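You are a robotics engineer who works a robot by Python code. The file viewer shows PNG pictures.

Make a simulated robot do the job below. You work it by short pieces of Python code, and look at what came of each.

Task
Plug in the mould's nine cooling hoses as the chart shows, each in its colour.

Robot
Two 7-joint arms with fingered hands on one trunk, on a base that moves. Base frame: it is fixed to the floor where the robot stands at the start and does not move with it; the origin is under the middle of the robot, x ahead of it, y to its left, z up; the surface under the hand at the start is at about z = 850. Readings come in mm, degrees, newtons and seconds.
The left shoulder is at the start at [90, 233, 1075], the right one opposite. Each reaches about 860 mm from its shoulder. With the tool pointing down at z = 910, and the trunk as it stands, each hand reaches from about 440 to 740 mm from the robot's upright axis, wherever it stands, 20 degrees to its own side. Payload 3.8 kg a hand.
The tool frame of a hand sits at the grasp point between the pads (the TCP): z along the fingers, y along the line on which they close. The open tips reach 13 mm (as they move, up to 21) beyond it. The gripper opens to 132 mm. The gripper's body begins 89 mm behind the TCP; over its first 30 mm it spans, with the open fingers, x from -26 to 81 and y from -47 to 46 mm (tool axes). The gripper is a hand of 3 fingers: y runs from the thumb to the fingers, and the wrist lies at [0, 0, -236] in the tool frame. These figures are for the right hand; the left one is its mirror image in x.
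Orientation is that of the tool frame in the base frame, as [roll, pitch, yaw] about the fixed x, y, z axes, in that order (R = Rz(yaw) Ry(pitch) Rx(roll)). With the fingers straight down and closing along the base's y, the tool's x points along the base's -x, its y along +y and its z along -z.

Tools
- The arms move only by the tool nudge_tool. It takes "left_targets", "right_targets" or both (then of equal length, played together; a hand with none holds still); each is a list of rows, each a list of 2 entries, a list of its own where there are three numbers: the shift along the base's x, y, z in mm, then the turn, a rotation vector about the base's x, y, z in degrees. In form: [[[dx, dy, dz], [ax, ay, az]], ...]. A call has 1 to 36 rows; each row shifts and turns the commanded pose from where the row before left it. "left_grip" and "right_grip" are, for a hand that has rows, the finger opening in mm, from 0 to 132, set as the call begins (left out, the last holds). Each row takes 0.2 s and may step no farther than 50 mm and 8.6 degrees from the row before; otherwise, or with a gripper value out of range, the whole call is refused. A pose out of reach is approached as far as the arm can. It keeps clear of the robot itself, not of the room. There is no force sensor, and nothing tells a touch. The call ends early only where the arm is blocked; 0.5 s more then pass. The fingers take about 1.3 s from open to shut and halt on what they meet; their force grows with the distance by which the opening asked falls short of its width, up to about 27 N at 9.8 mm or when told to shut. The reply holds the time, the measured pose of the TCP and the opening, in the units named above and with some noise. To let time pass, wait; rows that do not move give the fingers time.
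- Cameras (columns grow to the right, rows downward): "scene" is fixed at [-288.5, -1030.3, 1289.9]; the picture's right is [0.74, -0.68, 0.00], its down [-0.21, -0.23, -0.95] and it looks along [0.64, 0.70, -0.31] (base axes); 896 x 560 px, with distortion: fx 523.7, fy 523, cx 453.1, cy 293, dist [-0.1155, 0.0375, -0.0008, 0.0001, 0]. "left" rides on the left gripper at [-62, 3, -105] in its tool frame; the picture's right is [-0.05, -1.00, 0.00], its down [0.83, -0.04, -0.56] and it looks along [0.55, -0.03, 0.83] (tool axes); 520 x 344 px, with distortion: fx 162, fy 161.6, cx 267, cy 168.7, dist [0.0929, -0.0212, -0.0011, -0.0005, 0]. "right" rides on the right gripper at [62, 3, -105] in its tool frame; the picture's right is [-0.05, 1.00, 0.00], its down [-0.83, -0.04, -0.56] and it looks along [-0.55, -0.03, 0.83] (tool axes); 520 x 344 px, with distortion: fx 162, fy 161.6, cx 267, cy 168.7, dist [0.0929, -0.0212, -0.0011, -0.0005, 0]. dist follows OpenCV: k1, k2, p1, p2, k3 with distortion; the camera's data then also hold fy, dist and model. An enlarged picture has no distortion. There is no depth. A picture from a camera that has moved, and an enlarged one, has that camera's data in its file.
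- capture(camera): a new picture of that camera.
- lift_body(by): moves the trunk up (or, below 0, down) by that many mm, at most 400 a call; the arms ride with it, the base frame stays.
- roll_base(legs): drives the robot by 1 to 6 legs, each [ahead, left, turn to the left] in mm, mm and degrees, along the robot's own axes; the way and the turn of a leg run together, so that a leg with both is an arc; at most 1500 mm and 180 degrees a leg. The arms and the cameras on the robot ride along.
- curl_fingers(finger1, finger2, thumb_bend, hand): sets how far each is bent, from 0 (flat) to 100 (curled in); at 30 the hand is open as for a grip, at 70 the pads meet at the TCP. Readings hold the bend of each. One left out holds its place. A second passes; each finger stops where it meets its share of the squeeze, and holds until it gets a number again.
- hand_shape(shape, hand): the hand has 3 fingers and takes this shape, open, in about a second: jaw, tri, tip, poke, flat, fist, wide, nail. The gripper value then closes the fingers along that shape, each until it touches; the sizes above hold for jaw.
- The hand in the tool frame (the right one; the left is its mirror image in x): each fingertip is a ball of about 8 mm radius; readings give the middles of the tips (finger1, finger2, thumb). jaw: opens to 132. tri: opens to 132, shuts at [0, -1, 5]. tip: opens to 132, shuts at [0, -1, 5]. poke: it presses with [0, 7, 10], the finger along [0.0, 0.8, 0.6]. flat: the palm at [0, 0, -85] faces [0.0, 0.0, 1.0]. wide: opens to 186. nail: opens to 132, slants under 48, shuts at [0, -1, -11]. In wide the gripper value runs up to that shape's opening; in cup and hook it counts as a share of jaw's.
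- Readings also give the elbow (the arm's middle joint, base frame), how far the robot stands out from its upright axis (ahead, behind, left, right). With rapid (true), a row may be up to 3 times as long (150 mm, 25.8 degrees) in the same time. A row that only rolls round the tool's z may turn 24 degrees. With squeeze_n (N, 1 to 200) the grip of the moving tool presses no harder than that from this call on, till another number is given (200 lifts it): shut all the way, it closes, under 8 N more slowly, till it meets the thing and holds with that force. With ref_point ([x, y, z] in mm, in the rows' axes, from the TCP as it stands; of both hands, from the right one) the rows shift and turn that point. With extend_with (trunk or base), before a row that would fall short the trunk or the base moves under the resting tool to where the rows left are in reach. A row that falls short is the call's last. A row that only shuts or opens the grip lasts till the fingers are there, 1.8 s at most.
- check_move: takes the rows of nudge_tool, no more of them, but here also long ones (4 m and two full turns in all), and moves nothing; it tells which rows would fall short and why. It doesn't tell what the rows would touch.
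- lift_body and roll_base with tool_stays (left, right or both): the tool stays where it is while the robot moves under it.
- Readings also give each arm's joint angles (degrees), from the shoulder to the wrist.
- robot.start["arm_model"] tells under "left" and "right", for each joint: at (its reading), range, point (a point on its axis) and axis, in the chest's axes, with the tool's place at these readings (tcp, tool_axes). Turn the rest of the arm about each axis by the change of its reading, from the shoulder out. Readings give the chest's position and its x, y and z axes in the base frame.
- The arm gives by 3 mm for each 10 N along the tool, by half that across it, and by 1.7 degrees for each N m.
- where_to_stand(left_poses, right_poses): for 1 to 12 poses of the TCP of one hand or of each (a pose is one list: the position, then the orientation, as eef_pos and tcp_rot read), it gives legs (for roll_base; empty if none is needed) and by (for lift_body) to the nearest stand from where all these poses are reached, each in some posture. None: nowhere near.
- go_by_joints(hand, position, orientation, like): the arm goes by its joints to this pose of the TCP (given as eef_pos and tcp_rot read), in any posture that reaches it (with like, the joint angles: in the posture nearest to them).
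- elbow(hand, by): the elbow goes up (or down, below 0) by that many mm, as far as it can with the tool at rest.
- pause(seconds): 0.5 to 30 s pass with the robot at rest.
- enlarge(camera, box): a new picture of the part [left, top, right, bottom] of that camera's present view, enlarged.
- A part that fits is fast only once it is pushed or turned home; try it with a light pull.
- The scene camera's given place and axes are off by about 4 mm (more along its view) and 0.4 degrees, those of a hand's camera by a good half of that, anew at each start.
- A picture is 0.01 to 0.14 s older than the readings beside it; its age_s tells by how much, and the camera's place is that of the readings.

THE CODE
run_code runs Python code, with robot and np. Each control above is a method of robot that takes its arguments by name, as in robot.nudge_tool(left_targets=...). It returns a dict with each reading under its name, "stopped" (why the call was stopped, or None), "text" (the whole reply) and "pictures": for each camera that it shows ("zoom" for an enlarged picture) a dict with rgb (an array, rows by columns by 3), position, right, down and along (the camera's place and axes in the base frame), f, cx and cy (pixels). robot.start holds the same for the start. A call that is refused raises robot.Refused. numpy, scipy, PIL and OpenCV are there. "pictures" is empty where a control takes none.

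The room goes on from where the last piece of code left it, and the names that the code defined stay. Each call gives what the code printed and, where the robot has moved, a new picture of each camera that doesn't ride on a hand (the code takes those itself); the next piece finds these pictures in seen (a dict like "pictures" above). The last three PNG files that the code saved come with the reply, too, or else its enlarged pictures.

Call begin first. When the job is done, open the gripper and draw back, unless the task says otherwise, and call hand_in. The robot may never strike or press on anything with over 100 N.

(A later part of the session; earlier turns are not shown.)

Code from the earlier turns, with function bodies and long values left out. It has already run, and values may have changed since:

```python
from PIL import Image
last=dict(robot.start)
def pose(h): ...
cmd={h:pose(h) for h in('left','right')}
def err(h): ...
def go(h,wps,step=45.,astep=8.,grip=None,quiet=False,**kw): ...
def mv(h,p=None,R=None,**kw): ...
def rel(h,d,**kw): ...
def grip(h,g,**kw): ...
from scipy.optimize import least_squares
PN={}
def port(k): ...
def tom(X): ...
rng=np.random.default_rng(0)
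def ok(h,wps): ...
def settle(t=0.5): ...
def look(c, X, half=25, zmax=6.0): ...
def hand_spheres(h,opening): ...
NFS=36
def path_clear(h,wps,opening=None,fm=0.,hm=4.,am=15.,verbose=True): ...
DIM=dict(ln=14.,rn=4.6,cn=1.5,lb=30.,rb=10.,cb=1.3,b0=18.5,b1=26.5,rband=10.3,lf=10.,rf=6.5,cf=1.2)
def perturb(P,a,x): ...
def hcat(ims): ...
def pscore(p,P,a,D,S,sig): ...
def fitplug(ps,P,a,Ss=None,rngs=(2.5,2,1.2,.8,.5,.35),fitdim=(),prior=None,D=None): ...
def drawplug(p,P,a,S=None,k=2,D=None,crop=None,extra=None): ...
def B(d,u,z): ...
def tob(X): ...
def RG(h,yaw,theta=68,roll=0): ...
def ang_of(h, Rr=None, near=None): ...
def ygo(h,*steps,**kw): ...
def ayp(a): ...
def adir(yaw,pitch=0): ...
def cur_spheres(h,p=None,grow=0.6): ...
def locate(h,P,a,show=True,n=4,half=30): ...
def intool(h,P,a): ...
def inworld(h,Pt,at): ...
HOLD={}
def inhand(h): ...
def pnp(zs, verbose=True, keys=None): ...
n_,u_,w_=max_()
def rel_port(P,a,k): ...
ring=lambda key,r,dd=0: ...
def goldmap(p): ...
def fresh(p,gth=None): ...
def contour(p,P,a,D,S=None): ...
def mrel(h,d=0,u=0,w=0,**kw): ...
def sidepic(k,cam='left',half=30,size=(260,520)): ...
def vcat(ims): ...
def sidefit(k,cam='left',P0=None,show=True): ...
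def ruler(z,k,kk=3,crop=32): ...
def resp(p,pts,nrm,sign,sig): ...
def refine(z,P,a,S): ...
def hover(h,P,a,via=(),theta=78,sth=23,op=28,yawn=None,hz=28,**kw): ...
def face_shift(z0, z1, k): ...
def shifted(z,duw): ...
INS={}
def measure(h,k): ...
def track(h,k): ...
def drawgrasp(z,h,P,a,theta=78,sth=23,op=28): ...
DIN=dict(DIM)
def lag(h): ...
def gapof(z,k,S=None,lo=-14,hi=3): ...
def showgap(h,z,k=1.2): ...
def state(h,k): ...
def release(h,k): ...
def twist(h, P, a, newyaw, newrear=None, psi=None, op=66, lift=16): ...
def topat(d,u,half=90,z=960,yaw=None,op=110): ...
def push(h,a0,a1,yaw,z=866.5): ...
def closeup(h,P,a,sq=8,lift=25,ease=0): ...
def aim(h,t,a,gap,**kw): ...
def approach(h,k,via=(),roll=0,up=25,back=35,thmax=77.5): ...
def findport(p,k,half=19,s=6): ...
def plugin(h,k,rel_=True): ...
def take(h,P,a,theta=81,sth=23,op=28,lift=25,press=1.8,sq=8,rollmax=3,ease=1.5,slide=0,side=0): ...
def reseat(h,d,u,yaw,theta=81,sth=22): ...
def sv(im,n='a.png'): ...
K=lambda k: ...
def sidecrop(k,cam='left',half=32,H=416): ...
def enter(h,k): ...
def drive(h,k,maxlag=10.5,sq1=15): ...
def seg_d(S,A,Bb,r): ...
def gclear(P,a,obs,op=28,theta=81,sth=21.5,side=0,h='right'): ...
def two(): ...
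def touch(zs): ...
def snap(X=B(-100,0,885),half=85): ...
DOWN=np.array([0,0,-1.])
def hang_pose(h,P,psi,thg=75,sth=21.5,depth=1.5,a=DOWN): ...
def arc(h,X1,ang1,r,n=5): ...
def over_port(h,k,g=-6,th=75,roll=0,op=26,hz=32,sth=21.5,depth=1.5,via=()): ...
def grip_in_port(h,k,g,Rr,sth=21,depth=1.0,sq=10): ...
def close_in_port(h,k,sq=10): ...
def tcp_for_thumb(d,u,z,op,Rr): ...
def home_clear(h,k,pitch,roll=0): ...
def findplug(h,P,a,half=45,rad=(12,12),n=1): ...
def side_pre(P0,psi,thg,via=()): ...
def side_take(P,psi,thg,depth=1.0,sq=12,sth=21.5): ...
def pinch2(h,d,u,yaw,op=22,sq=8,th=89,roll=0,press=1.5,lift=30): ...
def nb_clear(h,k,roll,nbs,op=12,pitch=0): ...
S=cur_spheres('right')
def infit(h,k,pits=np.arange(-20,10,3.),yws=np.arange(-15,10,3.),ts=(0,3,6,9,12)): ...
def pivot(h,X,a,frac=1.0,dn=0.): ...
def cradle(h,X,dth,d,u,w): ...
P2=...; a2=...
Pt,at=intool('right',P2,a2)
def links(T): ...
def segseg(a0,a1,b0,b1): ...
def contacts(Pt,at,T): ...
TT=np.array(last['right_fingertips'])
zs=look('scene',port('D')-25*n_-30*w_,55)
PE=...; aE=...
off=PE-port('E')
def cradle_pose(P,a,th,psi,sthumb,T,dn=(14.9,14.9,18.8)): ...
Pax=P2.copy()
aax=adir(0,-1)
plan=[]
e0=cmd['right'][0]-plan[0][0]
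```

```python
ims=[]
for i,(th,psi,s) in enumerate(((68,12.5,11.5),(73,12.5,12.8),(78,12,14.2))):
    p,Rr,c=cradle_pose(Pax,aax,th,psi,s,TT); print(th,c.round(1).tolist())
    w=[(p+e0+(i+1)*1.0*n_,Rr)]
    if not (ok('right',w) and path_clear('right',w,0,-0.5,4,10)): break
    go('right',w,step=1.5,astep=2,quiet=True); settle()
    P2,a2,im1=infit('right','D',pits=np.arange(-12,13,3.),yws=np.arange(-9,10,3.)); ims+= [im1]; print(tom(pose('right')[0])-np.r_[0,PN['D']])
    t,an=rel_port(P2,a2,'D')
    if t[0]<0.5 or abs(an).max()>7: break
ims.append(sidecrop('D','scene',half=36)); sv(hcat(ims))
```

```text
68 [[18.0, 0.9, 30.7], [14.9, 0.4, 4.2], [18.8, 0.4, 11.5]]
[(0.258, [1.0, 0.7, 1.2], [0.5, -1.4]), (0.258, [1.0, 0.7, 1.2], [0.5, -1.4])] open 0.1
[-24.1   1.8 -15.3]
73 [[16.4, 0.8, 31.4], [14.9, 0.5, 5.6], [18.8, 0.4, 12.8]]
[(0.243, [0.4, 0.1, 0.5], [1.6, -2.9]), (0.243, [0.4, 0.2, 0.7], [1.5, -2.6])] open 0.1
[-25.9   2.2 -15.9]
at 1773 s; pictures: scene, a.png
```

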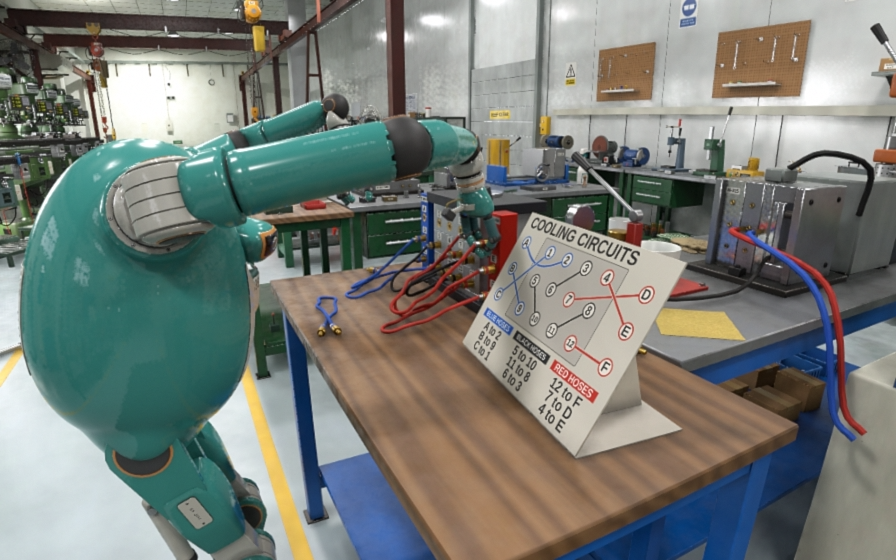

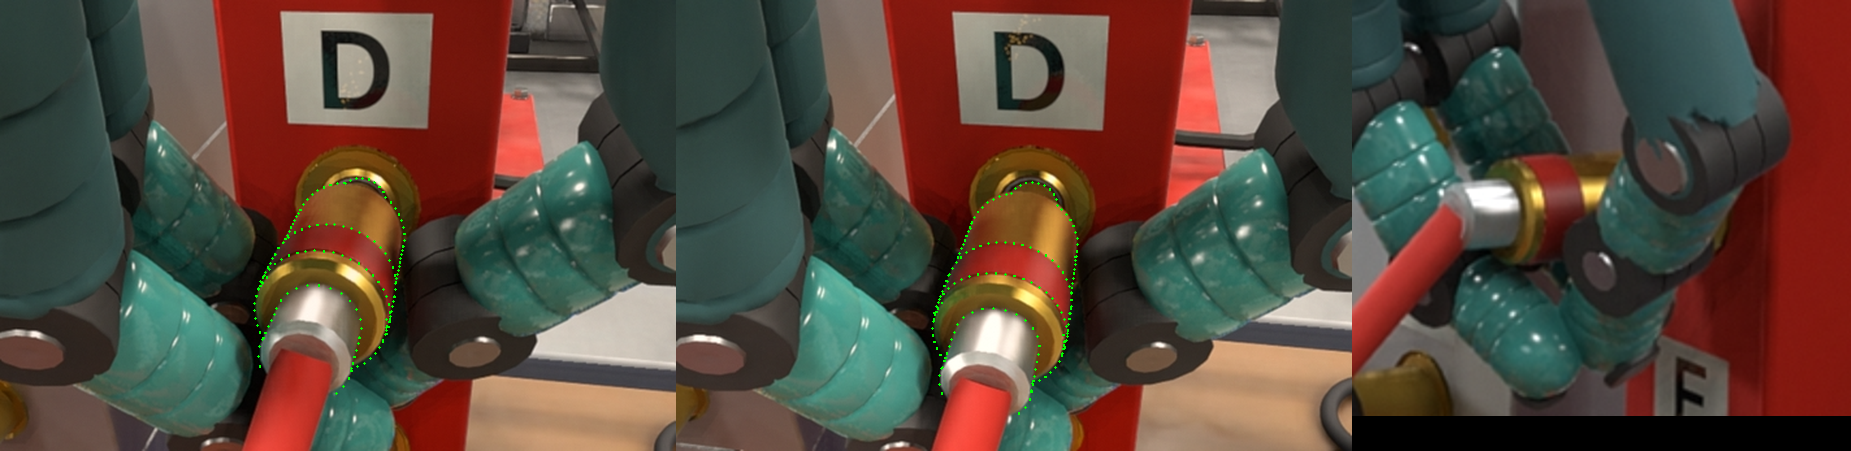

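```python
ims=[]
for i in range(2):
    t0=rel_port(P2,a2,'D')[0][0]
    mrel('right',2.5,0,-0.3,step=1.5); settle()
    P2,a2,im1=infit('right','D',pits=np.arange(-12,13,3.),yws=np.arange(-9,10,3.)); ims+= [im1]; print(tom(pose('right')[0])-np.r_[0,PN['D']])
    t,an=rel_port(P2,a2,'D')
    if t[0]<t0+1 or abs(an).max()>7: break
ims.append(sidecrop('D','scene',half=36)); sv(hcat(ims))
```

```text
[(0.244, [0.7, 0.2, 1.0], [2.6, -0.7]), (0.244, [0.7, 0.2, 1.1], [2.6, -0.6])] open 0.1
[-21.8   3.6 -15.3]
at 1774 s; pictures: scene, a.png
```

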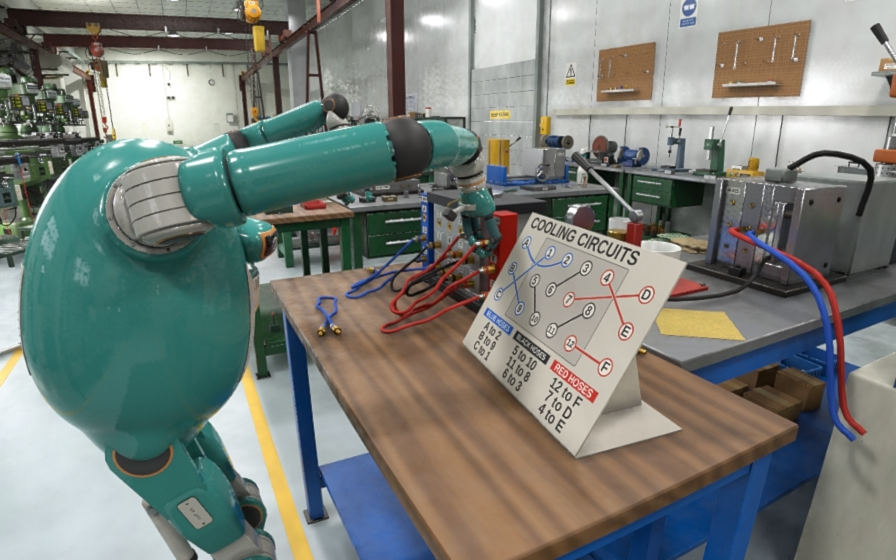

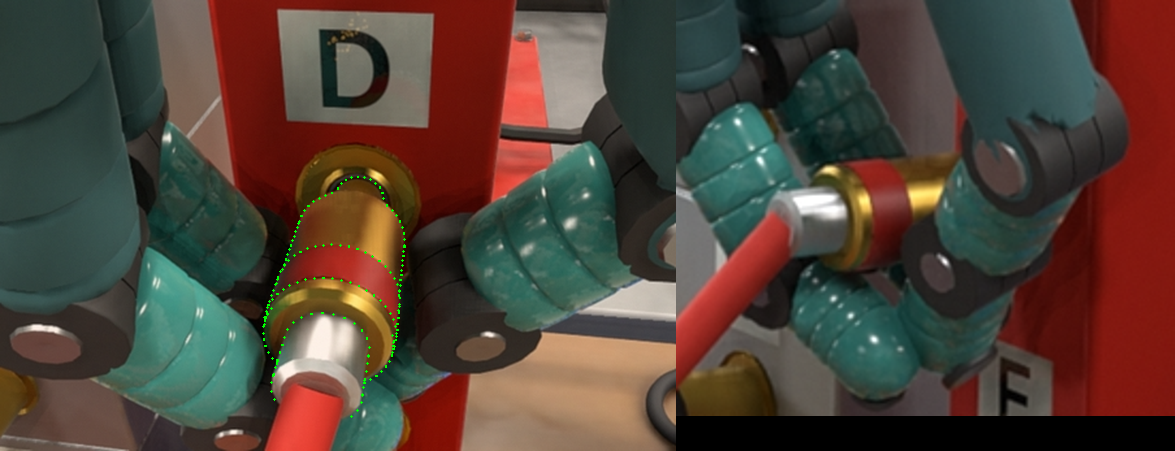

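```python
z=look('right',port('D')-14*n_+2*w_,24); r=findport(z,'D'); print(r[1] if r else None)
z1=look('right',port('D')-18*n_+6*w_,36); sh,sc=face_shift(INS['z'],z1,'D'); print(sh,sc); zz=shifted(z,sh); zz['rings']=True
zs=look('scene',port('D')-25*n_-30*w_,55); zs['rings']=True; S=cur_spheres('right')
PE,aE=fitplug([zs],port('E'),n_,Ss=[S[:1]],D=DIN,prior=lambda P,a:np.r_[np.array(ayp(a))/0.5,(P-port('E'))@zs['along']/0.2],rngs=(4,2.5,1.5,.8,.5)); print(PE-port('E'))
for i in range(4):
    Pa,aa=fitplug([zz,zs],*perturb(P2,a2,rng.normal(size=5)*[1,1,1,2,2]),Ss=[S,S],rngs=(2.5,2,1.2,.8,.5,.35)); print(rel_port(Pa,aa,'D'),round(pscore(zz,Pa,aa,DIM,S,1.),3),round(pscore(zs,Pa,aa,DIM,S,1.),3))
im=Image.fromarray(z['rgb']).rotate(180); 
zl=look('left',port('D')-10*n_,25)
sv(hcat([im.resize((1040,int(im.height*1040/im.width)),Image.BICUBIC),drawplug(zz,Pa,aa,S,k=1.5).rotate(180)])); sv(hcat([drawplug(zs,Pa,aa,S,k=1.3),sidecrop('D',half=25)]),'b.png')
```

```text
weak port 12.227033 2.2397554
None
[ 0.3 -0.3] 0.9002014
[ 0.4 -0.2  0.3]
(array([ 3.1, -0.2, -0.5]), array([ 2.8, -2. ])) 0.176 0.268
(array([ 3.1, -0.2, -0.5]), array([ 2.8, -2. ])) 0.176 0.269
(array([ 3.1, -0.2, -0.4]), array([ 2.8, -2. ])) 0.175 0.269
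(array([ 3.1, -0.2, -0.5]), array([ 2.8, -2. ])) 0.173 0.268
at 1774 s; pictures: a.png, b.png
```

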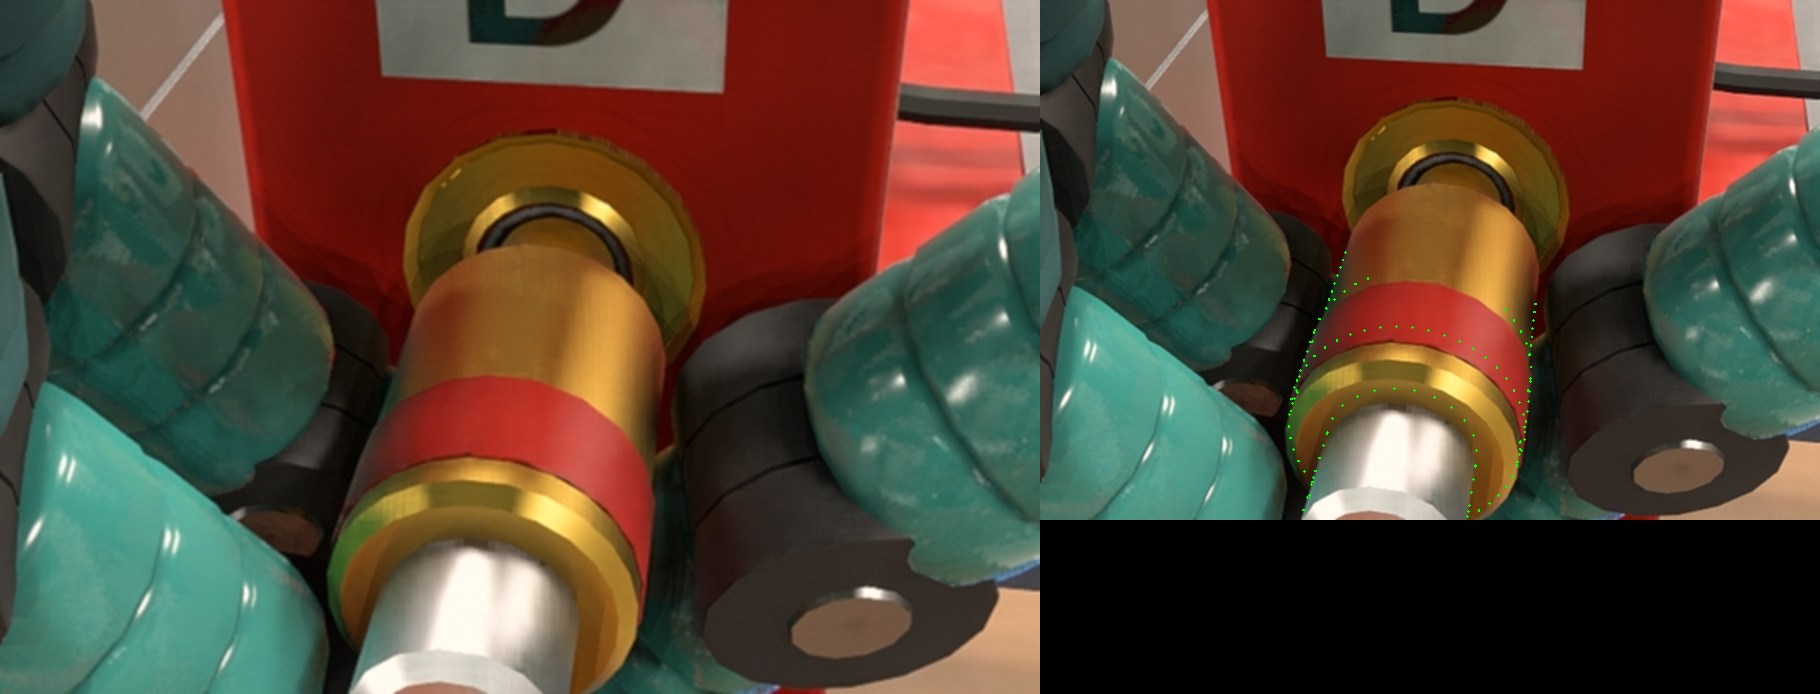

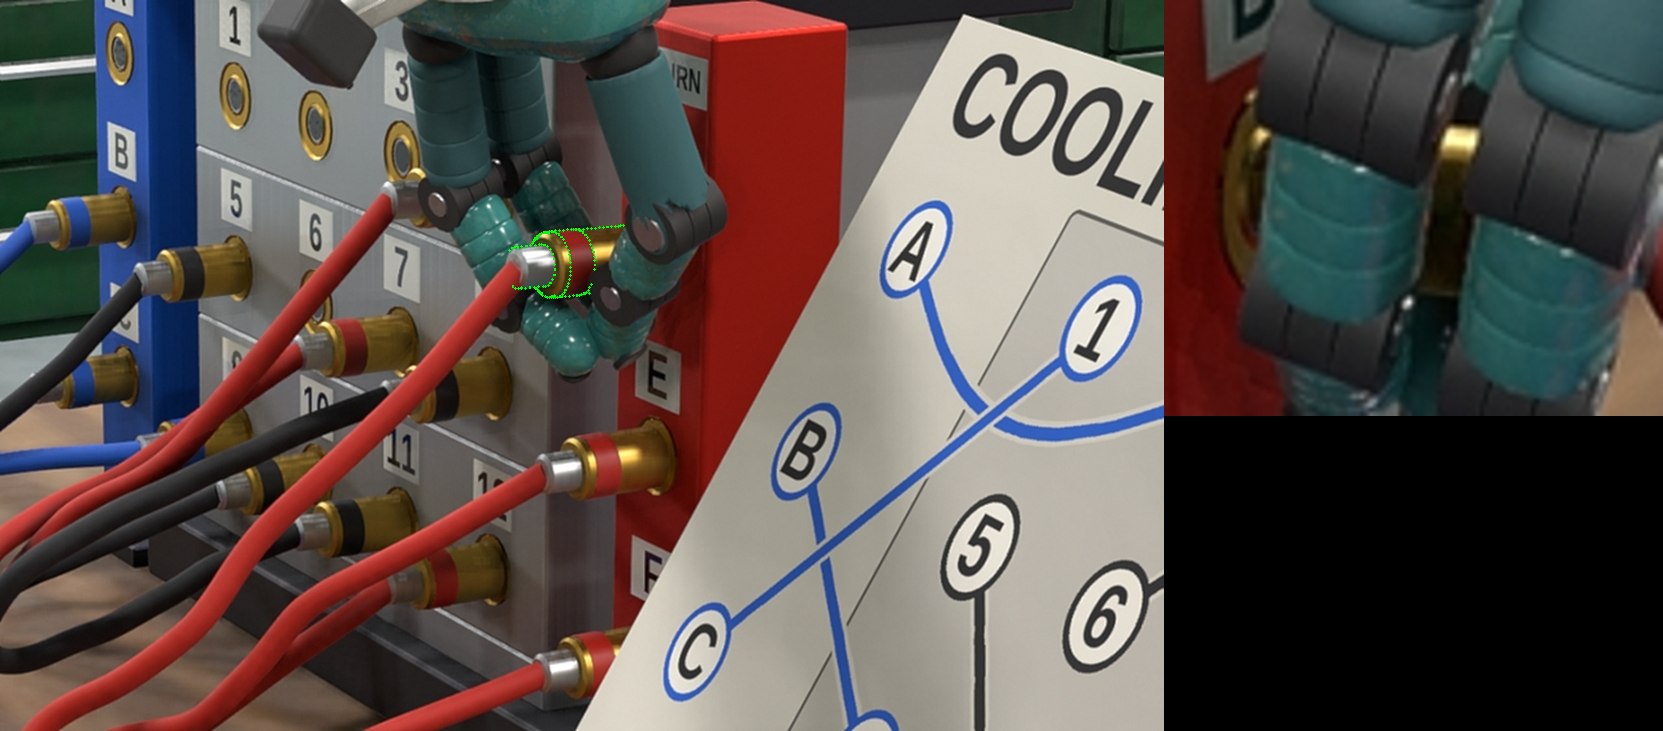

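```python
ims=[]
print(ygo('right',(cmd['right'][0]-22*n_+1*w_,(10,80)),step=5,astep=3,quiet=True)); snap(B(-120,200,980),110)
print(ygo('right',(B(-130,215,985),(-25,86)),step=10,astep=4,quiet=True)); snap(B(-150,200,960),110)
print(ygo('right',(B(-205,235,920),(-70,88)),step=10,astep=4,quiet=True)); snap(B(-200,200,920),110)
sv(hcat(ims)); Image.fromarray(look('right',pose('right')[0],60)['rgb']).rotate(180).save('b.png')
```

```text
True
True
True
at 1780 s; pictures: scene, a.png, b.png
```

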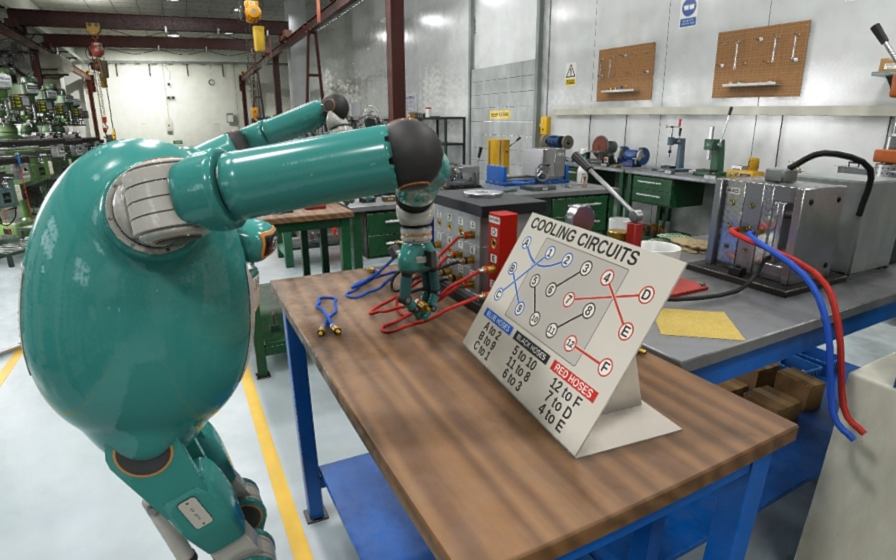

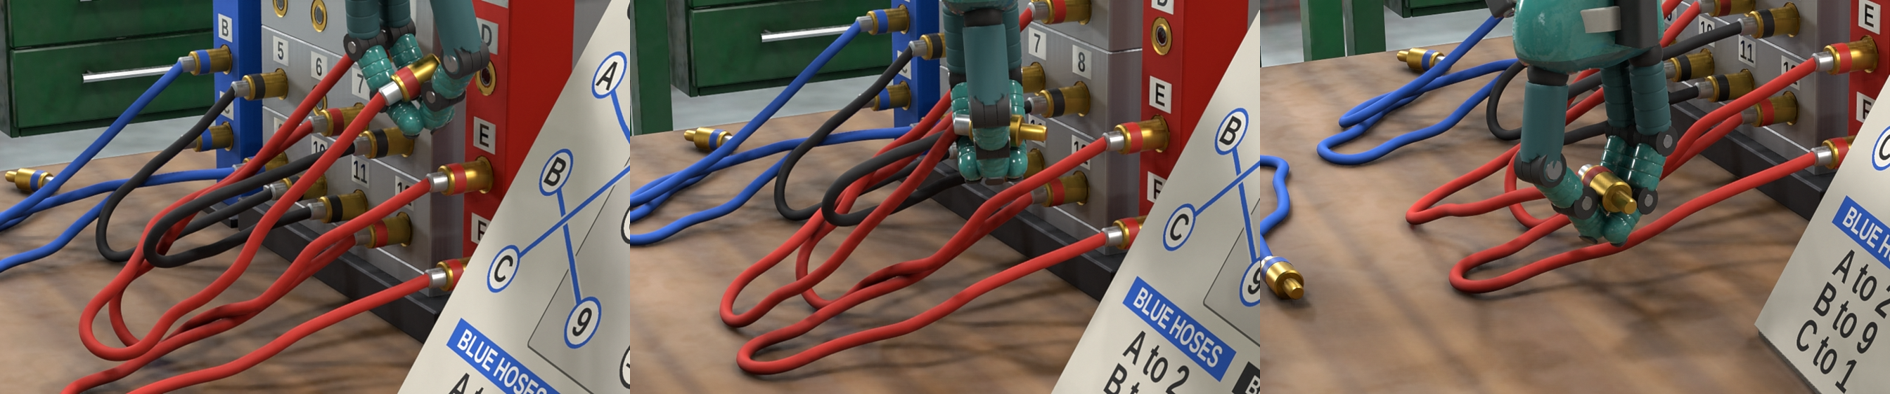

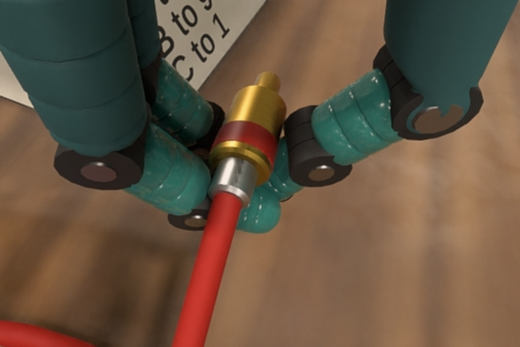

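```python
print(ygo('right',(B(-205,243,880),(-80,90)),(B(-205,243,868),(-80,90)),step=6,astep=4,quiet=True,fm=-1))
for g in (8,16,30): grip('right',g,squeeze_n=200)
settle(); rel('right',[0,0,50],step=12,quiet=True)
pA=topat(-205,200,100,z=990,yaw=-60)
```

```text
True
right open 7.8 [[11.6, 12.1, 6.0], [-11.4, 11.7, 4.8], [-0.3, -12.8, 3.7]]
right open 15.4 [[11.5, 15.3, 5.6], [-12.3, 15.8, 5.1], [-0.2, -18.0, 3.4]]
right open 29.2 [[11.8, 23.3, 6.6], [-12.1, 23.4, 4.8], [0.0, -23.4, 3.7]]
right open 107.8 [[12.4, 63.0, 4.9], [-12.2, 62.9, 5.3], [-0.1, -64.0, 3.9]]
at 1790 s; pictures: scene, a.png
```

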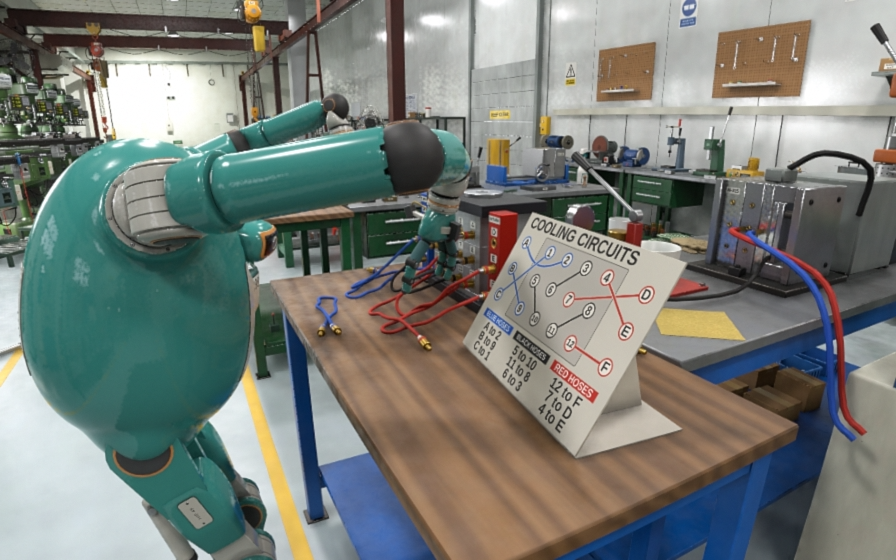

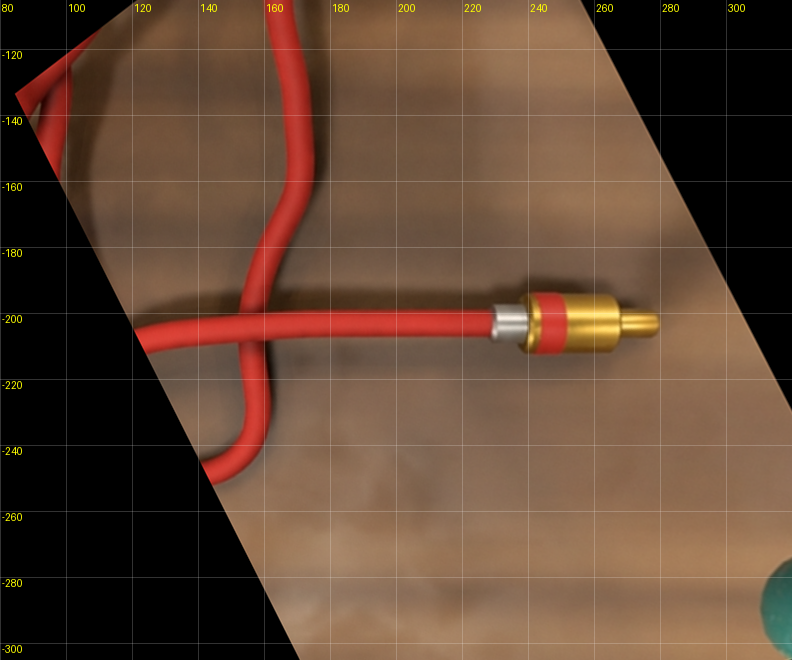

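```python
def side_take(P,psi,thg,depth=0.5,sq=12,sth=21.5):
    h='right'; pg,Rg=hang_pose(h,P,psi,thg,sth,depth)
    if not (ok(h,[(pg-Rg[:,2]*30,Rg),(pg,Rg)]) and path_clear(h,[(pg-Rg[:,2]*30,Rg),(pg,Rg)],30,2,5,12)): return None
    go(h,[(pg-Rg[:,2]*28,Rg)],step=12,astep=4,grip=30,quiet=True); settle()
    P,a,im,z=locate(h,P,DOWN,n=3); P=P-0.02*(P-z['position'])
    pg,Rg=hang_pose(h,P,psi,thg,sth,depth); e=np.clip(err(h)[0],-4,4)
    mv(h,pg-e-Rg[:,2]*8,Rg,step=6,quiet=True); settle()
    for i in range(7):
        P,a,im,z=locate(h,P,DOWN,n=2); Pu=P; P=P-0.02*(P-z['position'])
        pg,_=hang_pose(h,P,psi,thg,sth,depth); dp=pg-pose(h)[0]; o=dp@Rg; print(' off',o.round(1))
        if abs(o[0])<1.3 and abs(o[1])<2 and abs(o[2])<0.9: break
        if np.linalg.norm(dp)>14 or i==6: print('NOT CLOSING'); return im
        rel(h,dp*(1 if i==0 else 0.7),step=4,quiet=True); settle()
    HOLD[h]=intool(h,Pu,a); grip(h,0,squeeze_n=sq); settle(0.7); print(last[h+'_opening'],last[h+'_fingertips'],last[h+'_joint angles'])
    return hcat([im,inhand(h)])
print(ygo('right',(B(-250,300,1060),(-70,110)),(B(-280,440,1040),(-100,130)),grip=34,quiet=True))
print(ygo('left',(B(-240,100,1100),(-80,85)),(B(-205,185,1000),(-89,89)),grip=20,quiet=True))
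im0=pinch2('left',-203,186,-89,op=20,sq=10,press=0.0,lift=14); sv(im0,'b.png')
print(ygo('left',(B(-212,195,915),(-90,87)),(B(-225,205,965),(-95,80)),step=8,astep=3))
settle(1.0)
P0=pose('left')[0]+45*adir(-95)-[0,0,34]
r=side_pre(P0,-114,70,via=[(B(-270,400,1000),(-114,130))])
if r:
    P,a,im,sc=r; ims=[im,Image.fromarray(look('left',pose('left')[0]+20*adir(-92),50)['rgb']).rotate(180)]; sv(hcat(ims)); print(tob(P),tob(P0),last['right_joint angles'])
```

```text
True
True
standing [ 0.1  1.  -0. ]
at [-0.4  0.1 -0.8] err [-0.4  0.1 -0.8] [859.9 859.8 860.6]
left open 0.0 [[-11.8, 6.8, 6.4], [11.7, 8.2, 7.6], [-0.8, -12.5, 6.1]]
[[-12.2, 8.1, 6.0], [11.5, 8.0, 5.2], [-0.2, -9.5, 5.1]] [859.3 860.5 860.4] [-0.  -0.1  0.2]
[[-12.2, 8.1, 6.0], [11.5, 8.0, 5.2], [-0.2, -9.5, 5.1]]
left [ 317.6 -218.6  965.3] [-179.8   -9.8 -110. ] e [0.2 0.2 0.3] [ 0.1 -0.3 -0. ] open 0.0 q [92.6, 27.4, -66.6, 89.9, 88.4, -85.8, -104.3]
True
right [ 256.4 -319.5  980.2] [-179.7  -69.9   51. ] e [-0.1 -1.9  1.2] [-0.   0.1  0.2] open 33.7 q [28.3, 91.3, -41.8, 124.4, 164.9, -20.9, -5.3]
plug [-213.8  270.3  948.1] [ 0.4 -0.3 -0.9] [0.117, 0.115, 0.105, 0.039]
[-215.2  272.7  950.5] [-228.7  249.4  930.9] [28.1, 91.1, -41.7, 124.3, 165.0, -21.0, -5.4]
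at 1811 s; pictures: scene, b.png, a.png
```

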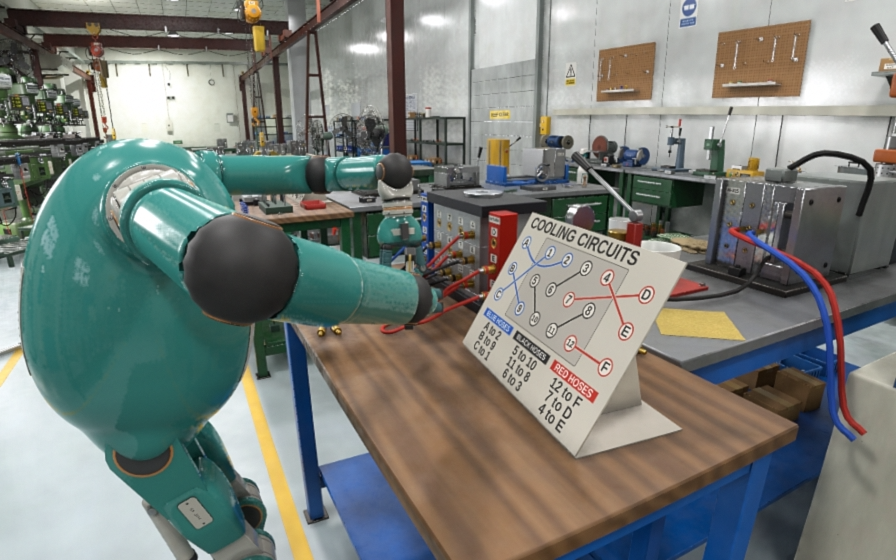

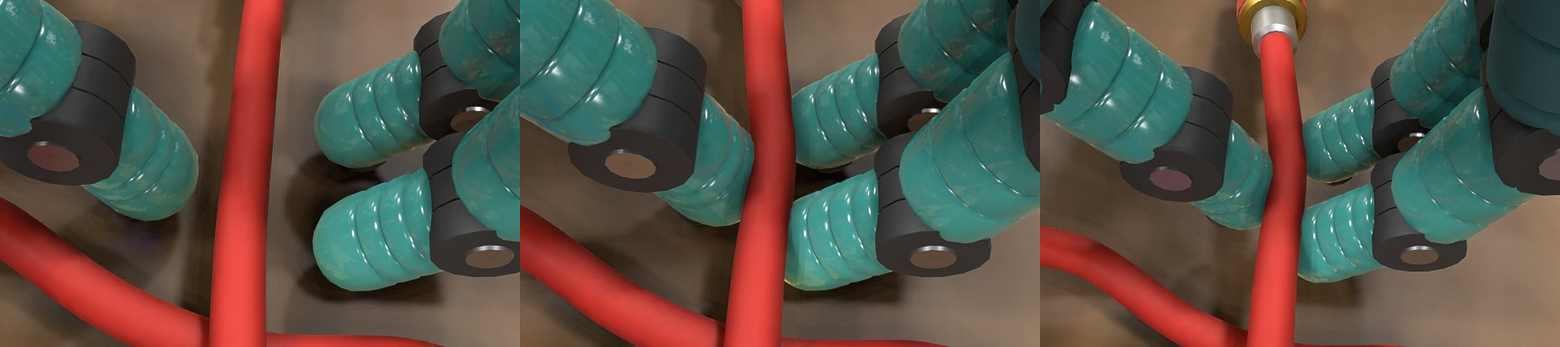

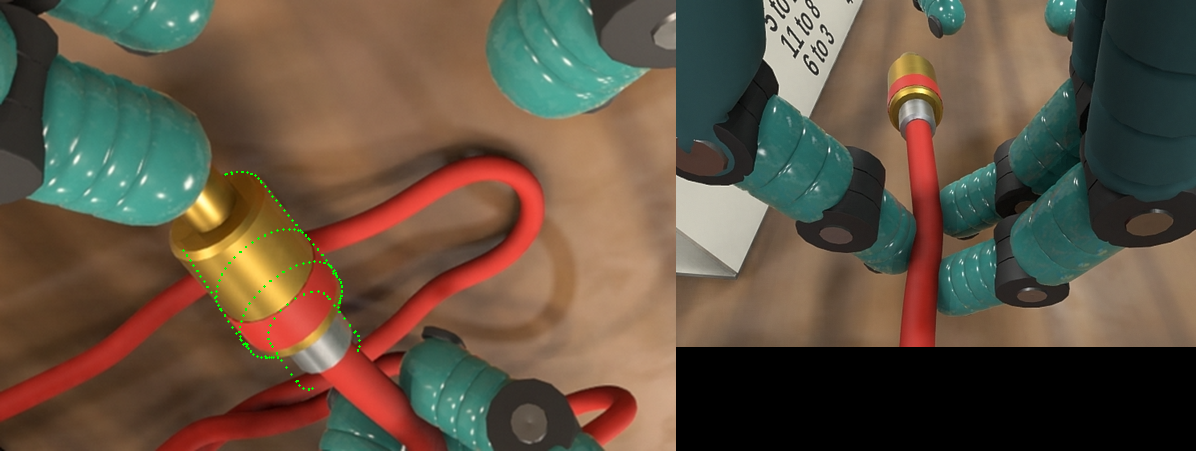

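```python
a0=adir(-88,-20); Pp,ap,im,z=locate('right',pose('left')[0]+45*adir(-92)+38*a0,a0,n=8,half=45); sv(im)
```

```text
plug [-220.   282.3  960.2] [-86.4  -6.5] scores [0.293, 0.293, 0.293, 0.293, 0.17, 0.166, 0.035, 0.034]
at 1811 s; pictures: a.png
```

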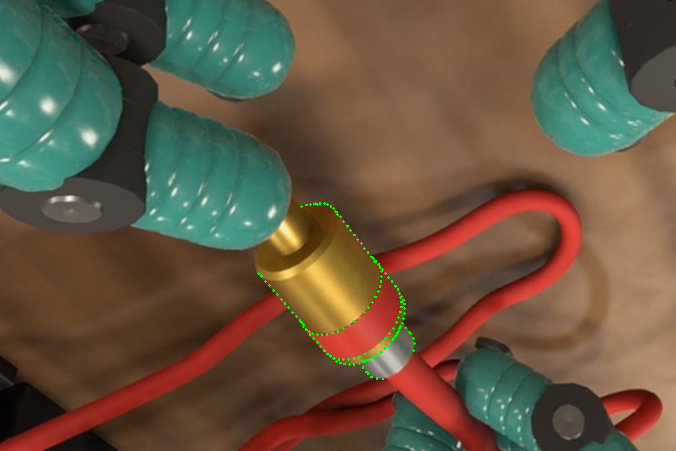

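```python
def fold_down(P,a,psi=-114,th=160,end=-86):
    h='right'; yaw,pit=ayp(a); piv=P-38*a; Rr=RG(h,psi,th); fin=np.array([-12,4,3.5]); wps=[]
    def at(ph,off): return piv+31*adir(yaw,ph)+off*adir(yaw,ph+90)-Rr@fin
    p0=at(pit,30); wps=[(cmd[h][0]*[1,1,0]+[0,0,p0[2]],Rr),(p0,Rr)]
    arcs=[(at(ph,17),Rr) for ph in np.linspace(pit,end,7)]; out=[(arcs[-1][0]-Rr[:,2]*45,Rr)]
    if not (ok(h,wps+arcs+out) and path_clear(h,wps+arcs+out,0,2,5,12)): return
    grip(h,0,squeeze_n=5); go(h,wps,step=12,quiet=True); settle(); ims=[Image.fromarray(look('left',piv+15*a,45)['rgb']).rotate(180)]
    go(h,arcs[:4],step=4,quiet=True); ims.append(Image.fromarray(look('left',piv+15*a,45)['rgb']).rotate(180))
    go(h,arcs[4:],step=4,quiet=True); ims.append(Image.fromarray(look('left',piv+15*a,45)['rgb']).rotate(180))
    go(h,out,step=8,quiet=True); return piv,hcat(ims)
piv,im=fold_down(Pp-0.02*(Pp-z['position']),ap); sv(im,'b.png')
P0=piv-[0,0,38]
r=side_pre(P0,-114,70)
if r:
    P,a,im,sc=r; ims=[im,Image.fromarray(look('left',pose('left')[0]+20*adir(-92),50)['rgb']).rotate(180)]; sv(hcat(ims)); print(tob(P),tob(P0),last['right_joint angles'])
```

```text
right open 0.0 [[11.4, 4.0, 5.1], [-11.7, 5.6, 5.2], [-0.2, -4.4, 3.6]]
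right [ 262.1 -319.6  976.9] [-179.4  -69.9   50.8] e [ 0.1 -3.3  0.2] [0.1 0.2 0.3] open 34.4 q [18.9, 83.3, -27.6, 122.4, 141.8, -25.2, 15.6]
plug [-209.4  252.3  932.3] [ 0.  -0.4 -0.9] [0.081, 0.052, 0.047, 0.046]
[-210.7  255.   935. ] [-223.7  246.7  928.6] [18.9, 83.3, -27.6, 122.4, 141.8, -25.2, 15.6]
at 1829 s; pictures: scene, b.png, a.png
```

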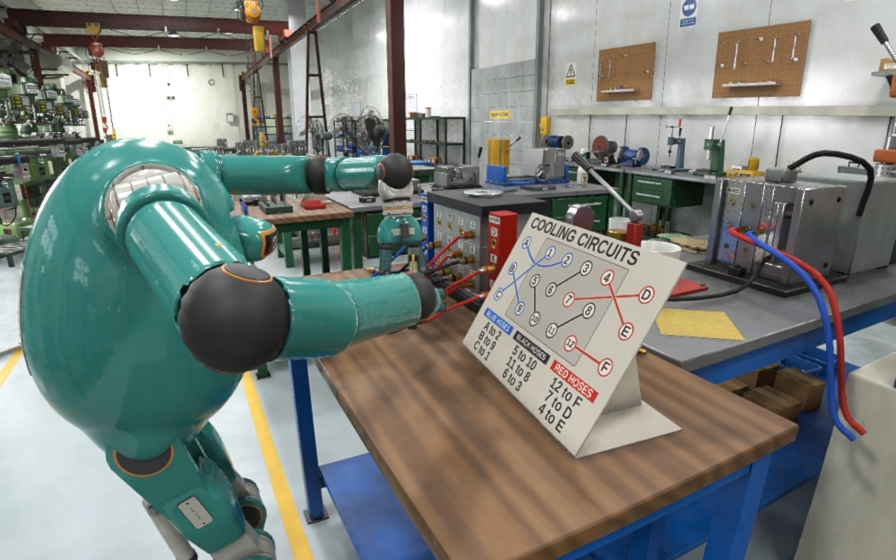

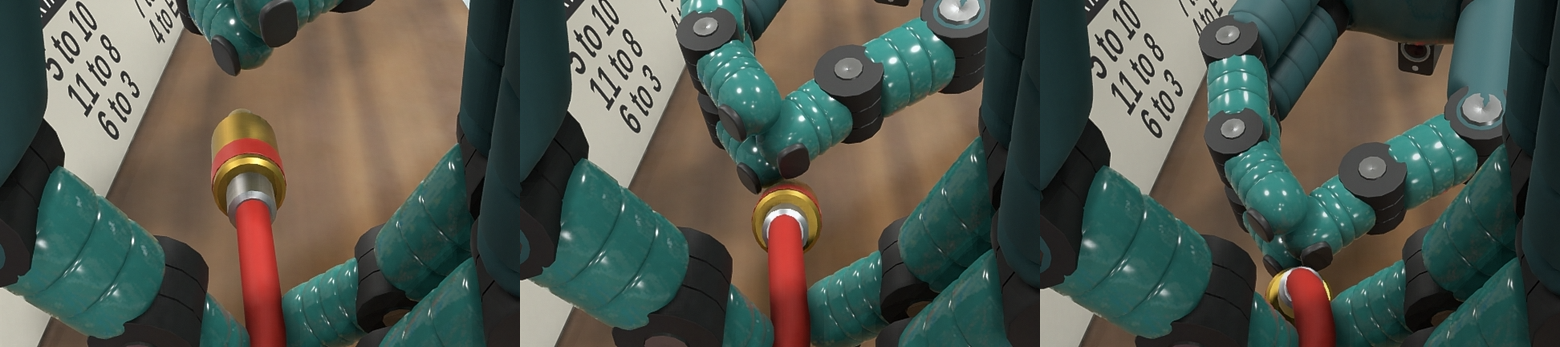

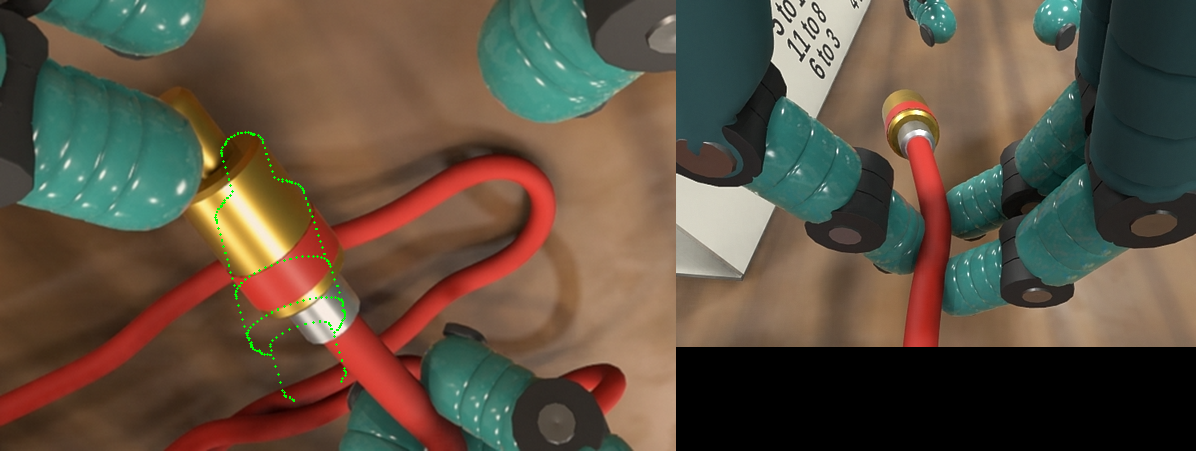

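```python
print(ygo('right',(B(-270,400,1020),(-114,130)),(B(-300,450,1120),(-60,100)),quiet=True))
a0=adir(-80,-20); Pp,ap,im,z=locate('left',pose('left')[0]+45*adir(-88)+38*a0,a0,n=8,half=40); HOLD['left']=intool('left',Pp,ap); ims=[im]
print(ygo('left',(B(-215,200,1010),(-70,72)),(B(-195,190,1040),(-35,65)),(B(-170,188,1045),(-10,60)),step=10,astep=4)); settle(1)
P,a,im,z=locate('left',*inworld('left',*HOLD['left']),n=8,half=35); HOLD['left']=intool('left',P,a); ims.append(im); snap(B(-120,170,1000),100); sv(hcat(ims))
```

```text
True
plug [-215.2  282.8  946.8] [-81.1 -15.7] scores [0.259, 0.257, 0.101, 0.095, 0.093, 0.084, 0.031, 0.027]
in hand P [ 71.8 -16.8  31.4] theta 64.4 side -13.4 s [89.8 69.6 76. ] rad [14.5 10.7 12.5] lat [-69.2 -17.8 -36.5]
left [ 375.1 -213.8 1044. ] [179.8 -29.8 -24.6] e [ 0.2  2.8 -1. ] [-0.1  0.3  0.2] open 0.0 q [98.2, 30.5, -65.2, 102.7, 64.5, -92.8, -9.3]
True
plug [ -84.3  181.3 1055.3] [14.8  6.8] scores [0.164, 0.164, 0.164, 0.164, 0.163, 0.162, 0.102, 0.102]
in hand P [ 78.8 -18.7  32.2] theta 69.8 side -24.5 s [96.5 77.2 79.9] rad [17.6  4.6 25.8] lat [-29.9  -7.1  -8.3]
at 1839 s; pictures: scene, a.png
```

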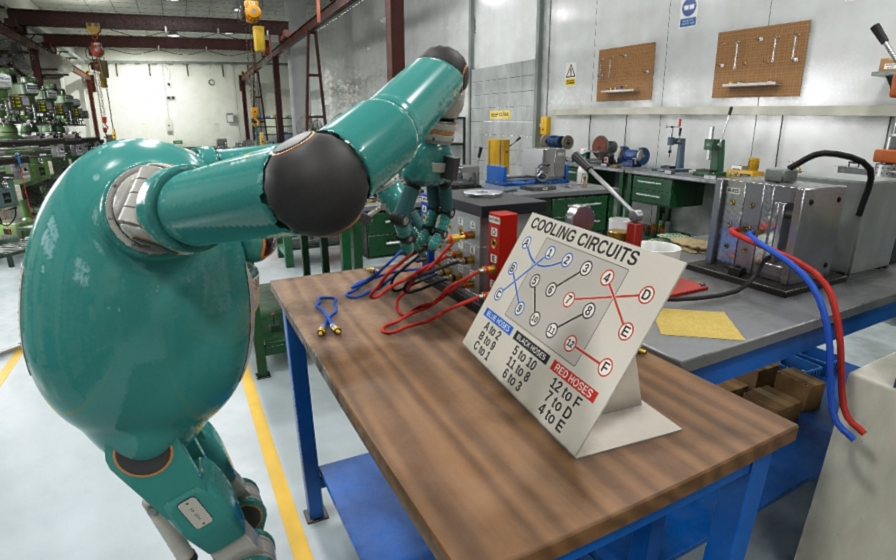

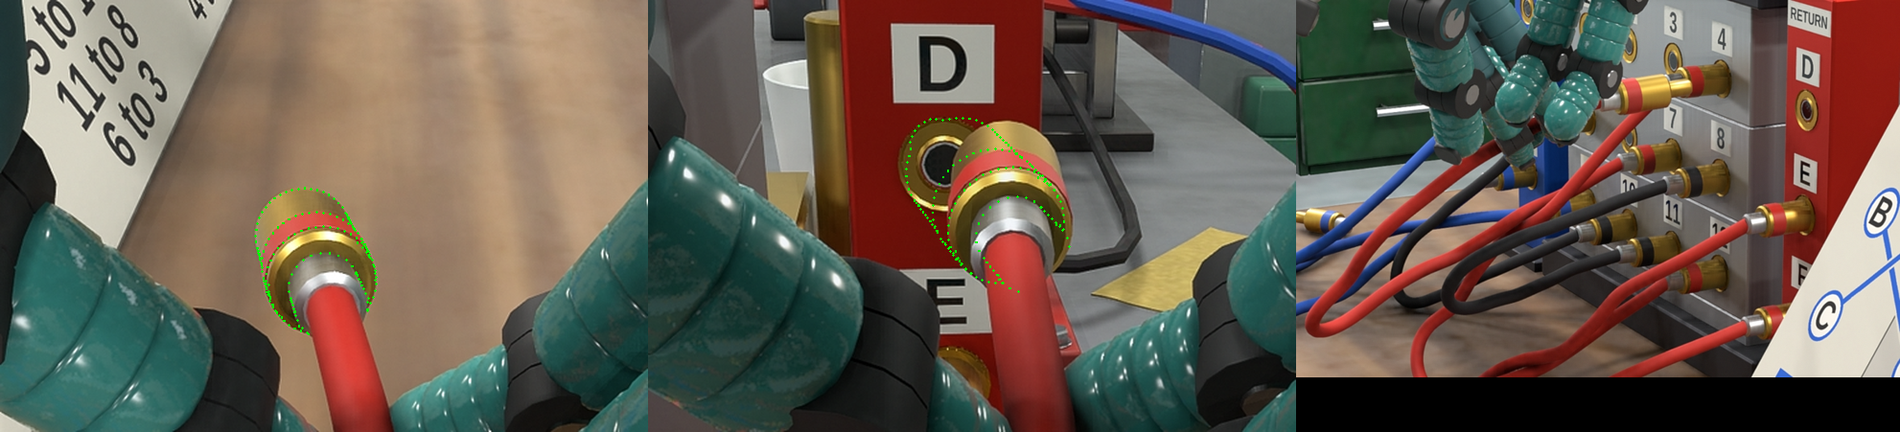

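```python
def stereo(k,P,a,cams=('left','scene'),n=6,sig=(2,2,2,4,4),D=None):
    D=DIM if D is None else D; zs=[]; Sall=np.vstack([cur_spheres('left'),cur_spheres('right')])
    for c in cams:
        z=look(c,P-10*a,32); z['rings']=True; zs.append(z)
    res=[]
    for i in range(n):
        P2,a2=fitplug(zs,*perturb(P,a,rng.normal(size=5)*sig*(i>0)),Ss=[Sall]*len(zs),D=D,rngs=(4,3,2,1.2,.8,.5,.35)); res.append((sum(pscore(z,P2,a2,D,Sall,1.) for z in zs),P2,a2))
    res.sort(key=lambda t:-t[0]); s,P,a=res[0]; print('tip',*rel_port(P,a,k),[round(float(pscore(z,P,a,D,Sall,1.)),3) for z in zs],[round(float(r[0]),2) for r in res])
    return P,a,hcat([drawplug(z,P,a,Sall,k=1.2).rotate(0 if c=='scene' else 180) for z,c in zip(zs,cams)]),zs
Pl,al,im,zs=stereo('D',B(-88,191,1053),adir(-3,4),n=10); sv(im); HOLD['left']=intool('left',Pl,al)
```

```text
tip [-76.    6.   22.9] [-4.7  4.3] [0.28, 0.247] [0.53, 0.52, 0.52, 0.52, 0.52, 0.52, 0.52, 0.52, 0.52, 0.52]
in hand P [75.5 -9.4 29.8] theta 64.7 side -5.1 s [90.5 69.4 78.6] rad [18.1 13.5 11.4] lat [-59.  -23.1 -55. ]
at 1839 s; pictures: a.png
```

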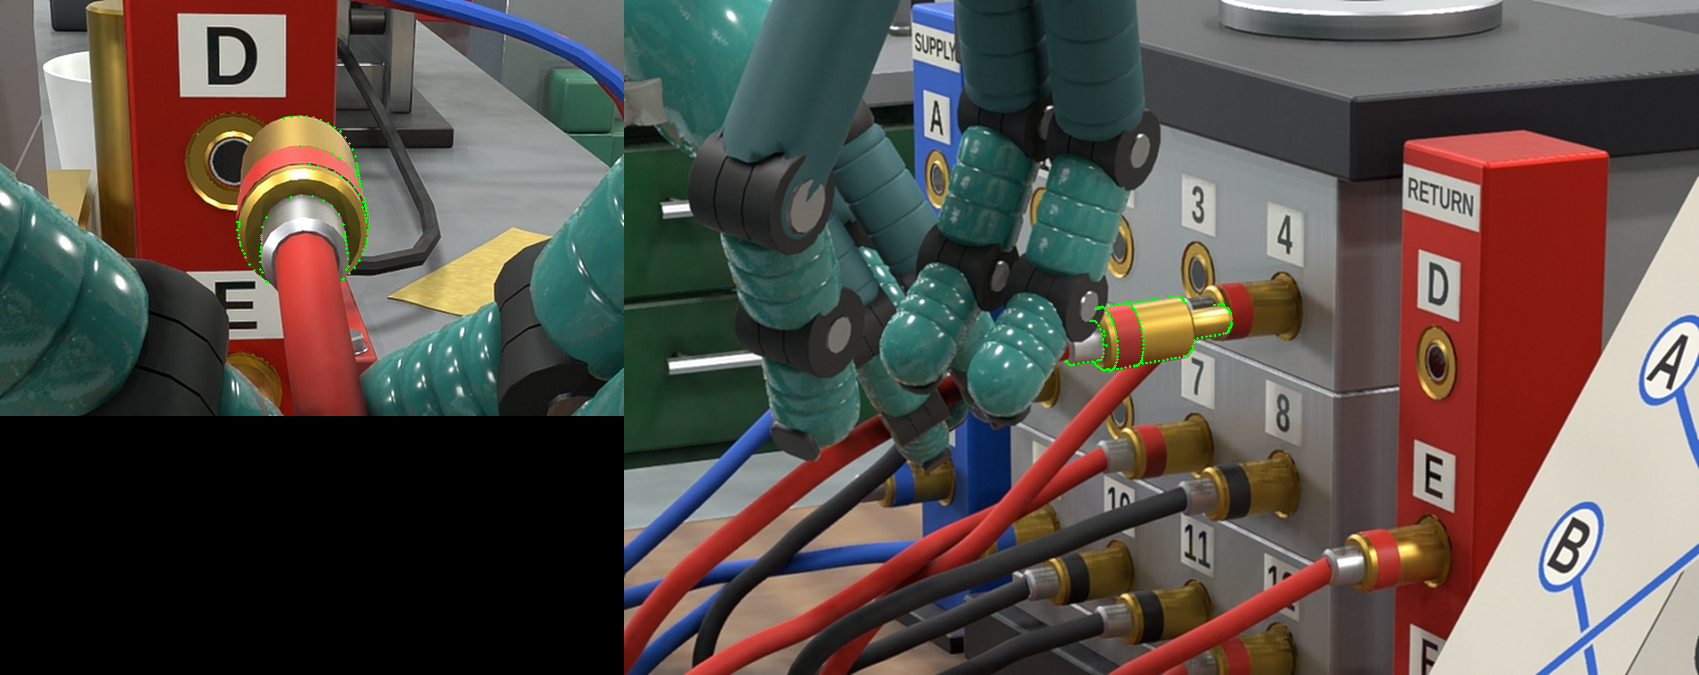

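```python
INS['pitch']=0
def stereo_k(h,k,cams,n=3):
    P,a=inworld(h,*HOLD[h]); zs=[]; Sall=np.vstack([cur_spheres('left'),cur_spheres('right')])
    for c in cams:
        z=look(c,(P-10*a+port(k)+8*w_)/2,36)
        r=findport(z,k) if (c=='scene' or 'zl' not in INS) else None
        if r is not None:
            z=shifted(z,r[1]); print(c,'port off',r[1])
            if c!='scene': INS['zl']=z
        elif c!='scene' and 'zl' in INS:
            sh,sc=face_shift(INS['zl'],z,k); z=shifted(z,sh); print(c,'shift',sh,round(float(sc),2))
        z['rings']=True; zs.append(z)
    res=[]
    for i in range(n):
        P2,a2=fitplug(zs,*perturb(P,a,rng.normal(size=5)*[1.5,1.5,1.5,3,3]*(i>0)),Ss=[Sall]*len(zs),rngs=(4,3,2,1.2,.8,.5,.35)); res.append((sum(pscore(z,P2,a2,DIM,Sall,1.) for z in zs),P2,a2))
    s,P,a=max(res,key=lambda t:t[0]); t,an=rel_port(P,a,k); print('tip',t,an,[round(float(pscore(z,P,a,DIM,Sall,1.)),3) for z in zs]); p,Rr=pose(h); HOLD[h]=((P-p)@Rr,a@Rr)
    return t,a,hcat([drawplug(z,P,a,Sall,k=1.1).rotate(0 if c=='scene' else 180) for z,c in zip(zs,cams)])
INS.pop('zl',None)
t,an=rel_port(Pl,al,'D'); t=t+[0,0,8]
print(aim('left',t,al,32)); settle(0.8)
t,a,im=stereo_k('left','D',('left','scene')); sv(im,'b.png')
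print(aim('left',t,a,14)); settle(0.8)
t,a,im=stereo_k('left','D',('left','scene')); sv(im); print(last['left_joint angles'])
```

```text
True
left port off [-2.5 -0.6]
scene port off [1.  0.8]
tip [-33.6   0.1  -8.6] [ 2.4 -0.9] [0.309, 0.259]
True
left shift [-3.2  0.7] 1.0
scene port off [1.  0.8]
tip [-14.   -0.5  -0.2] [0.4 0. ] [0.315, 0.269]
[97.4, 27.4, -65.7, 86.2, 65.2, -87.9, -19.7]
at 1844 s; pictures: scene, b.png, a.png
```

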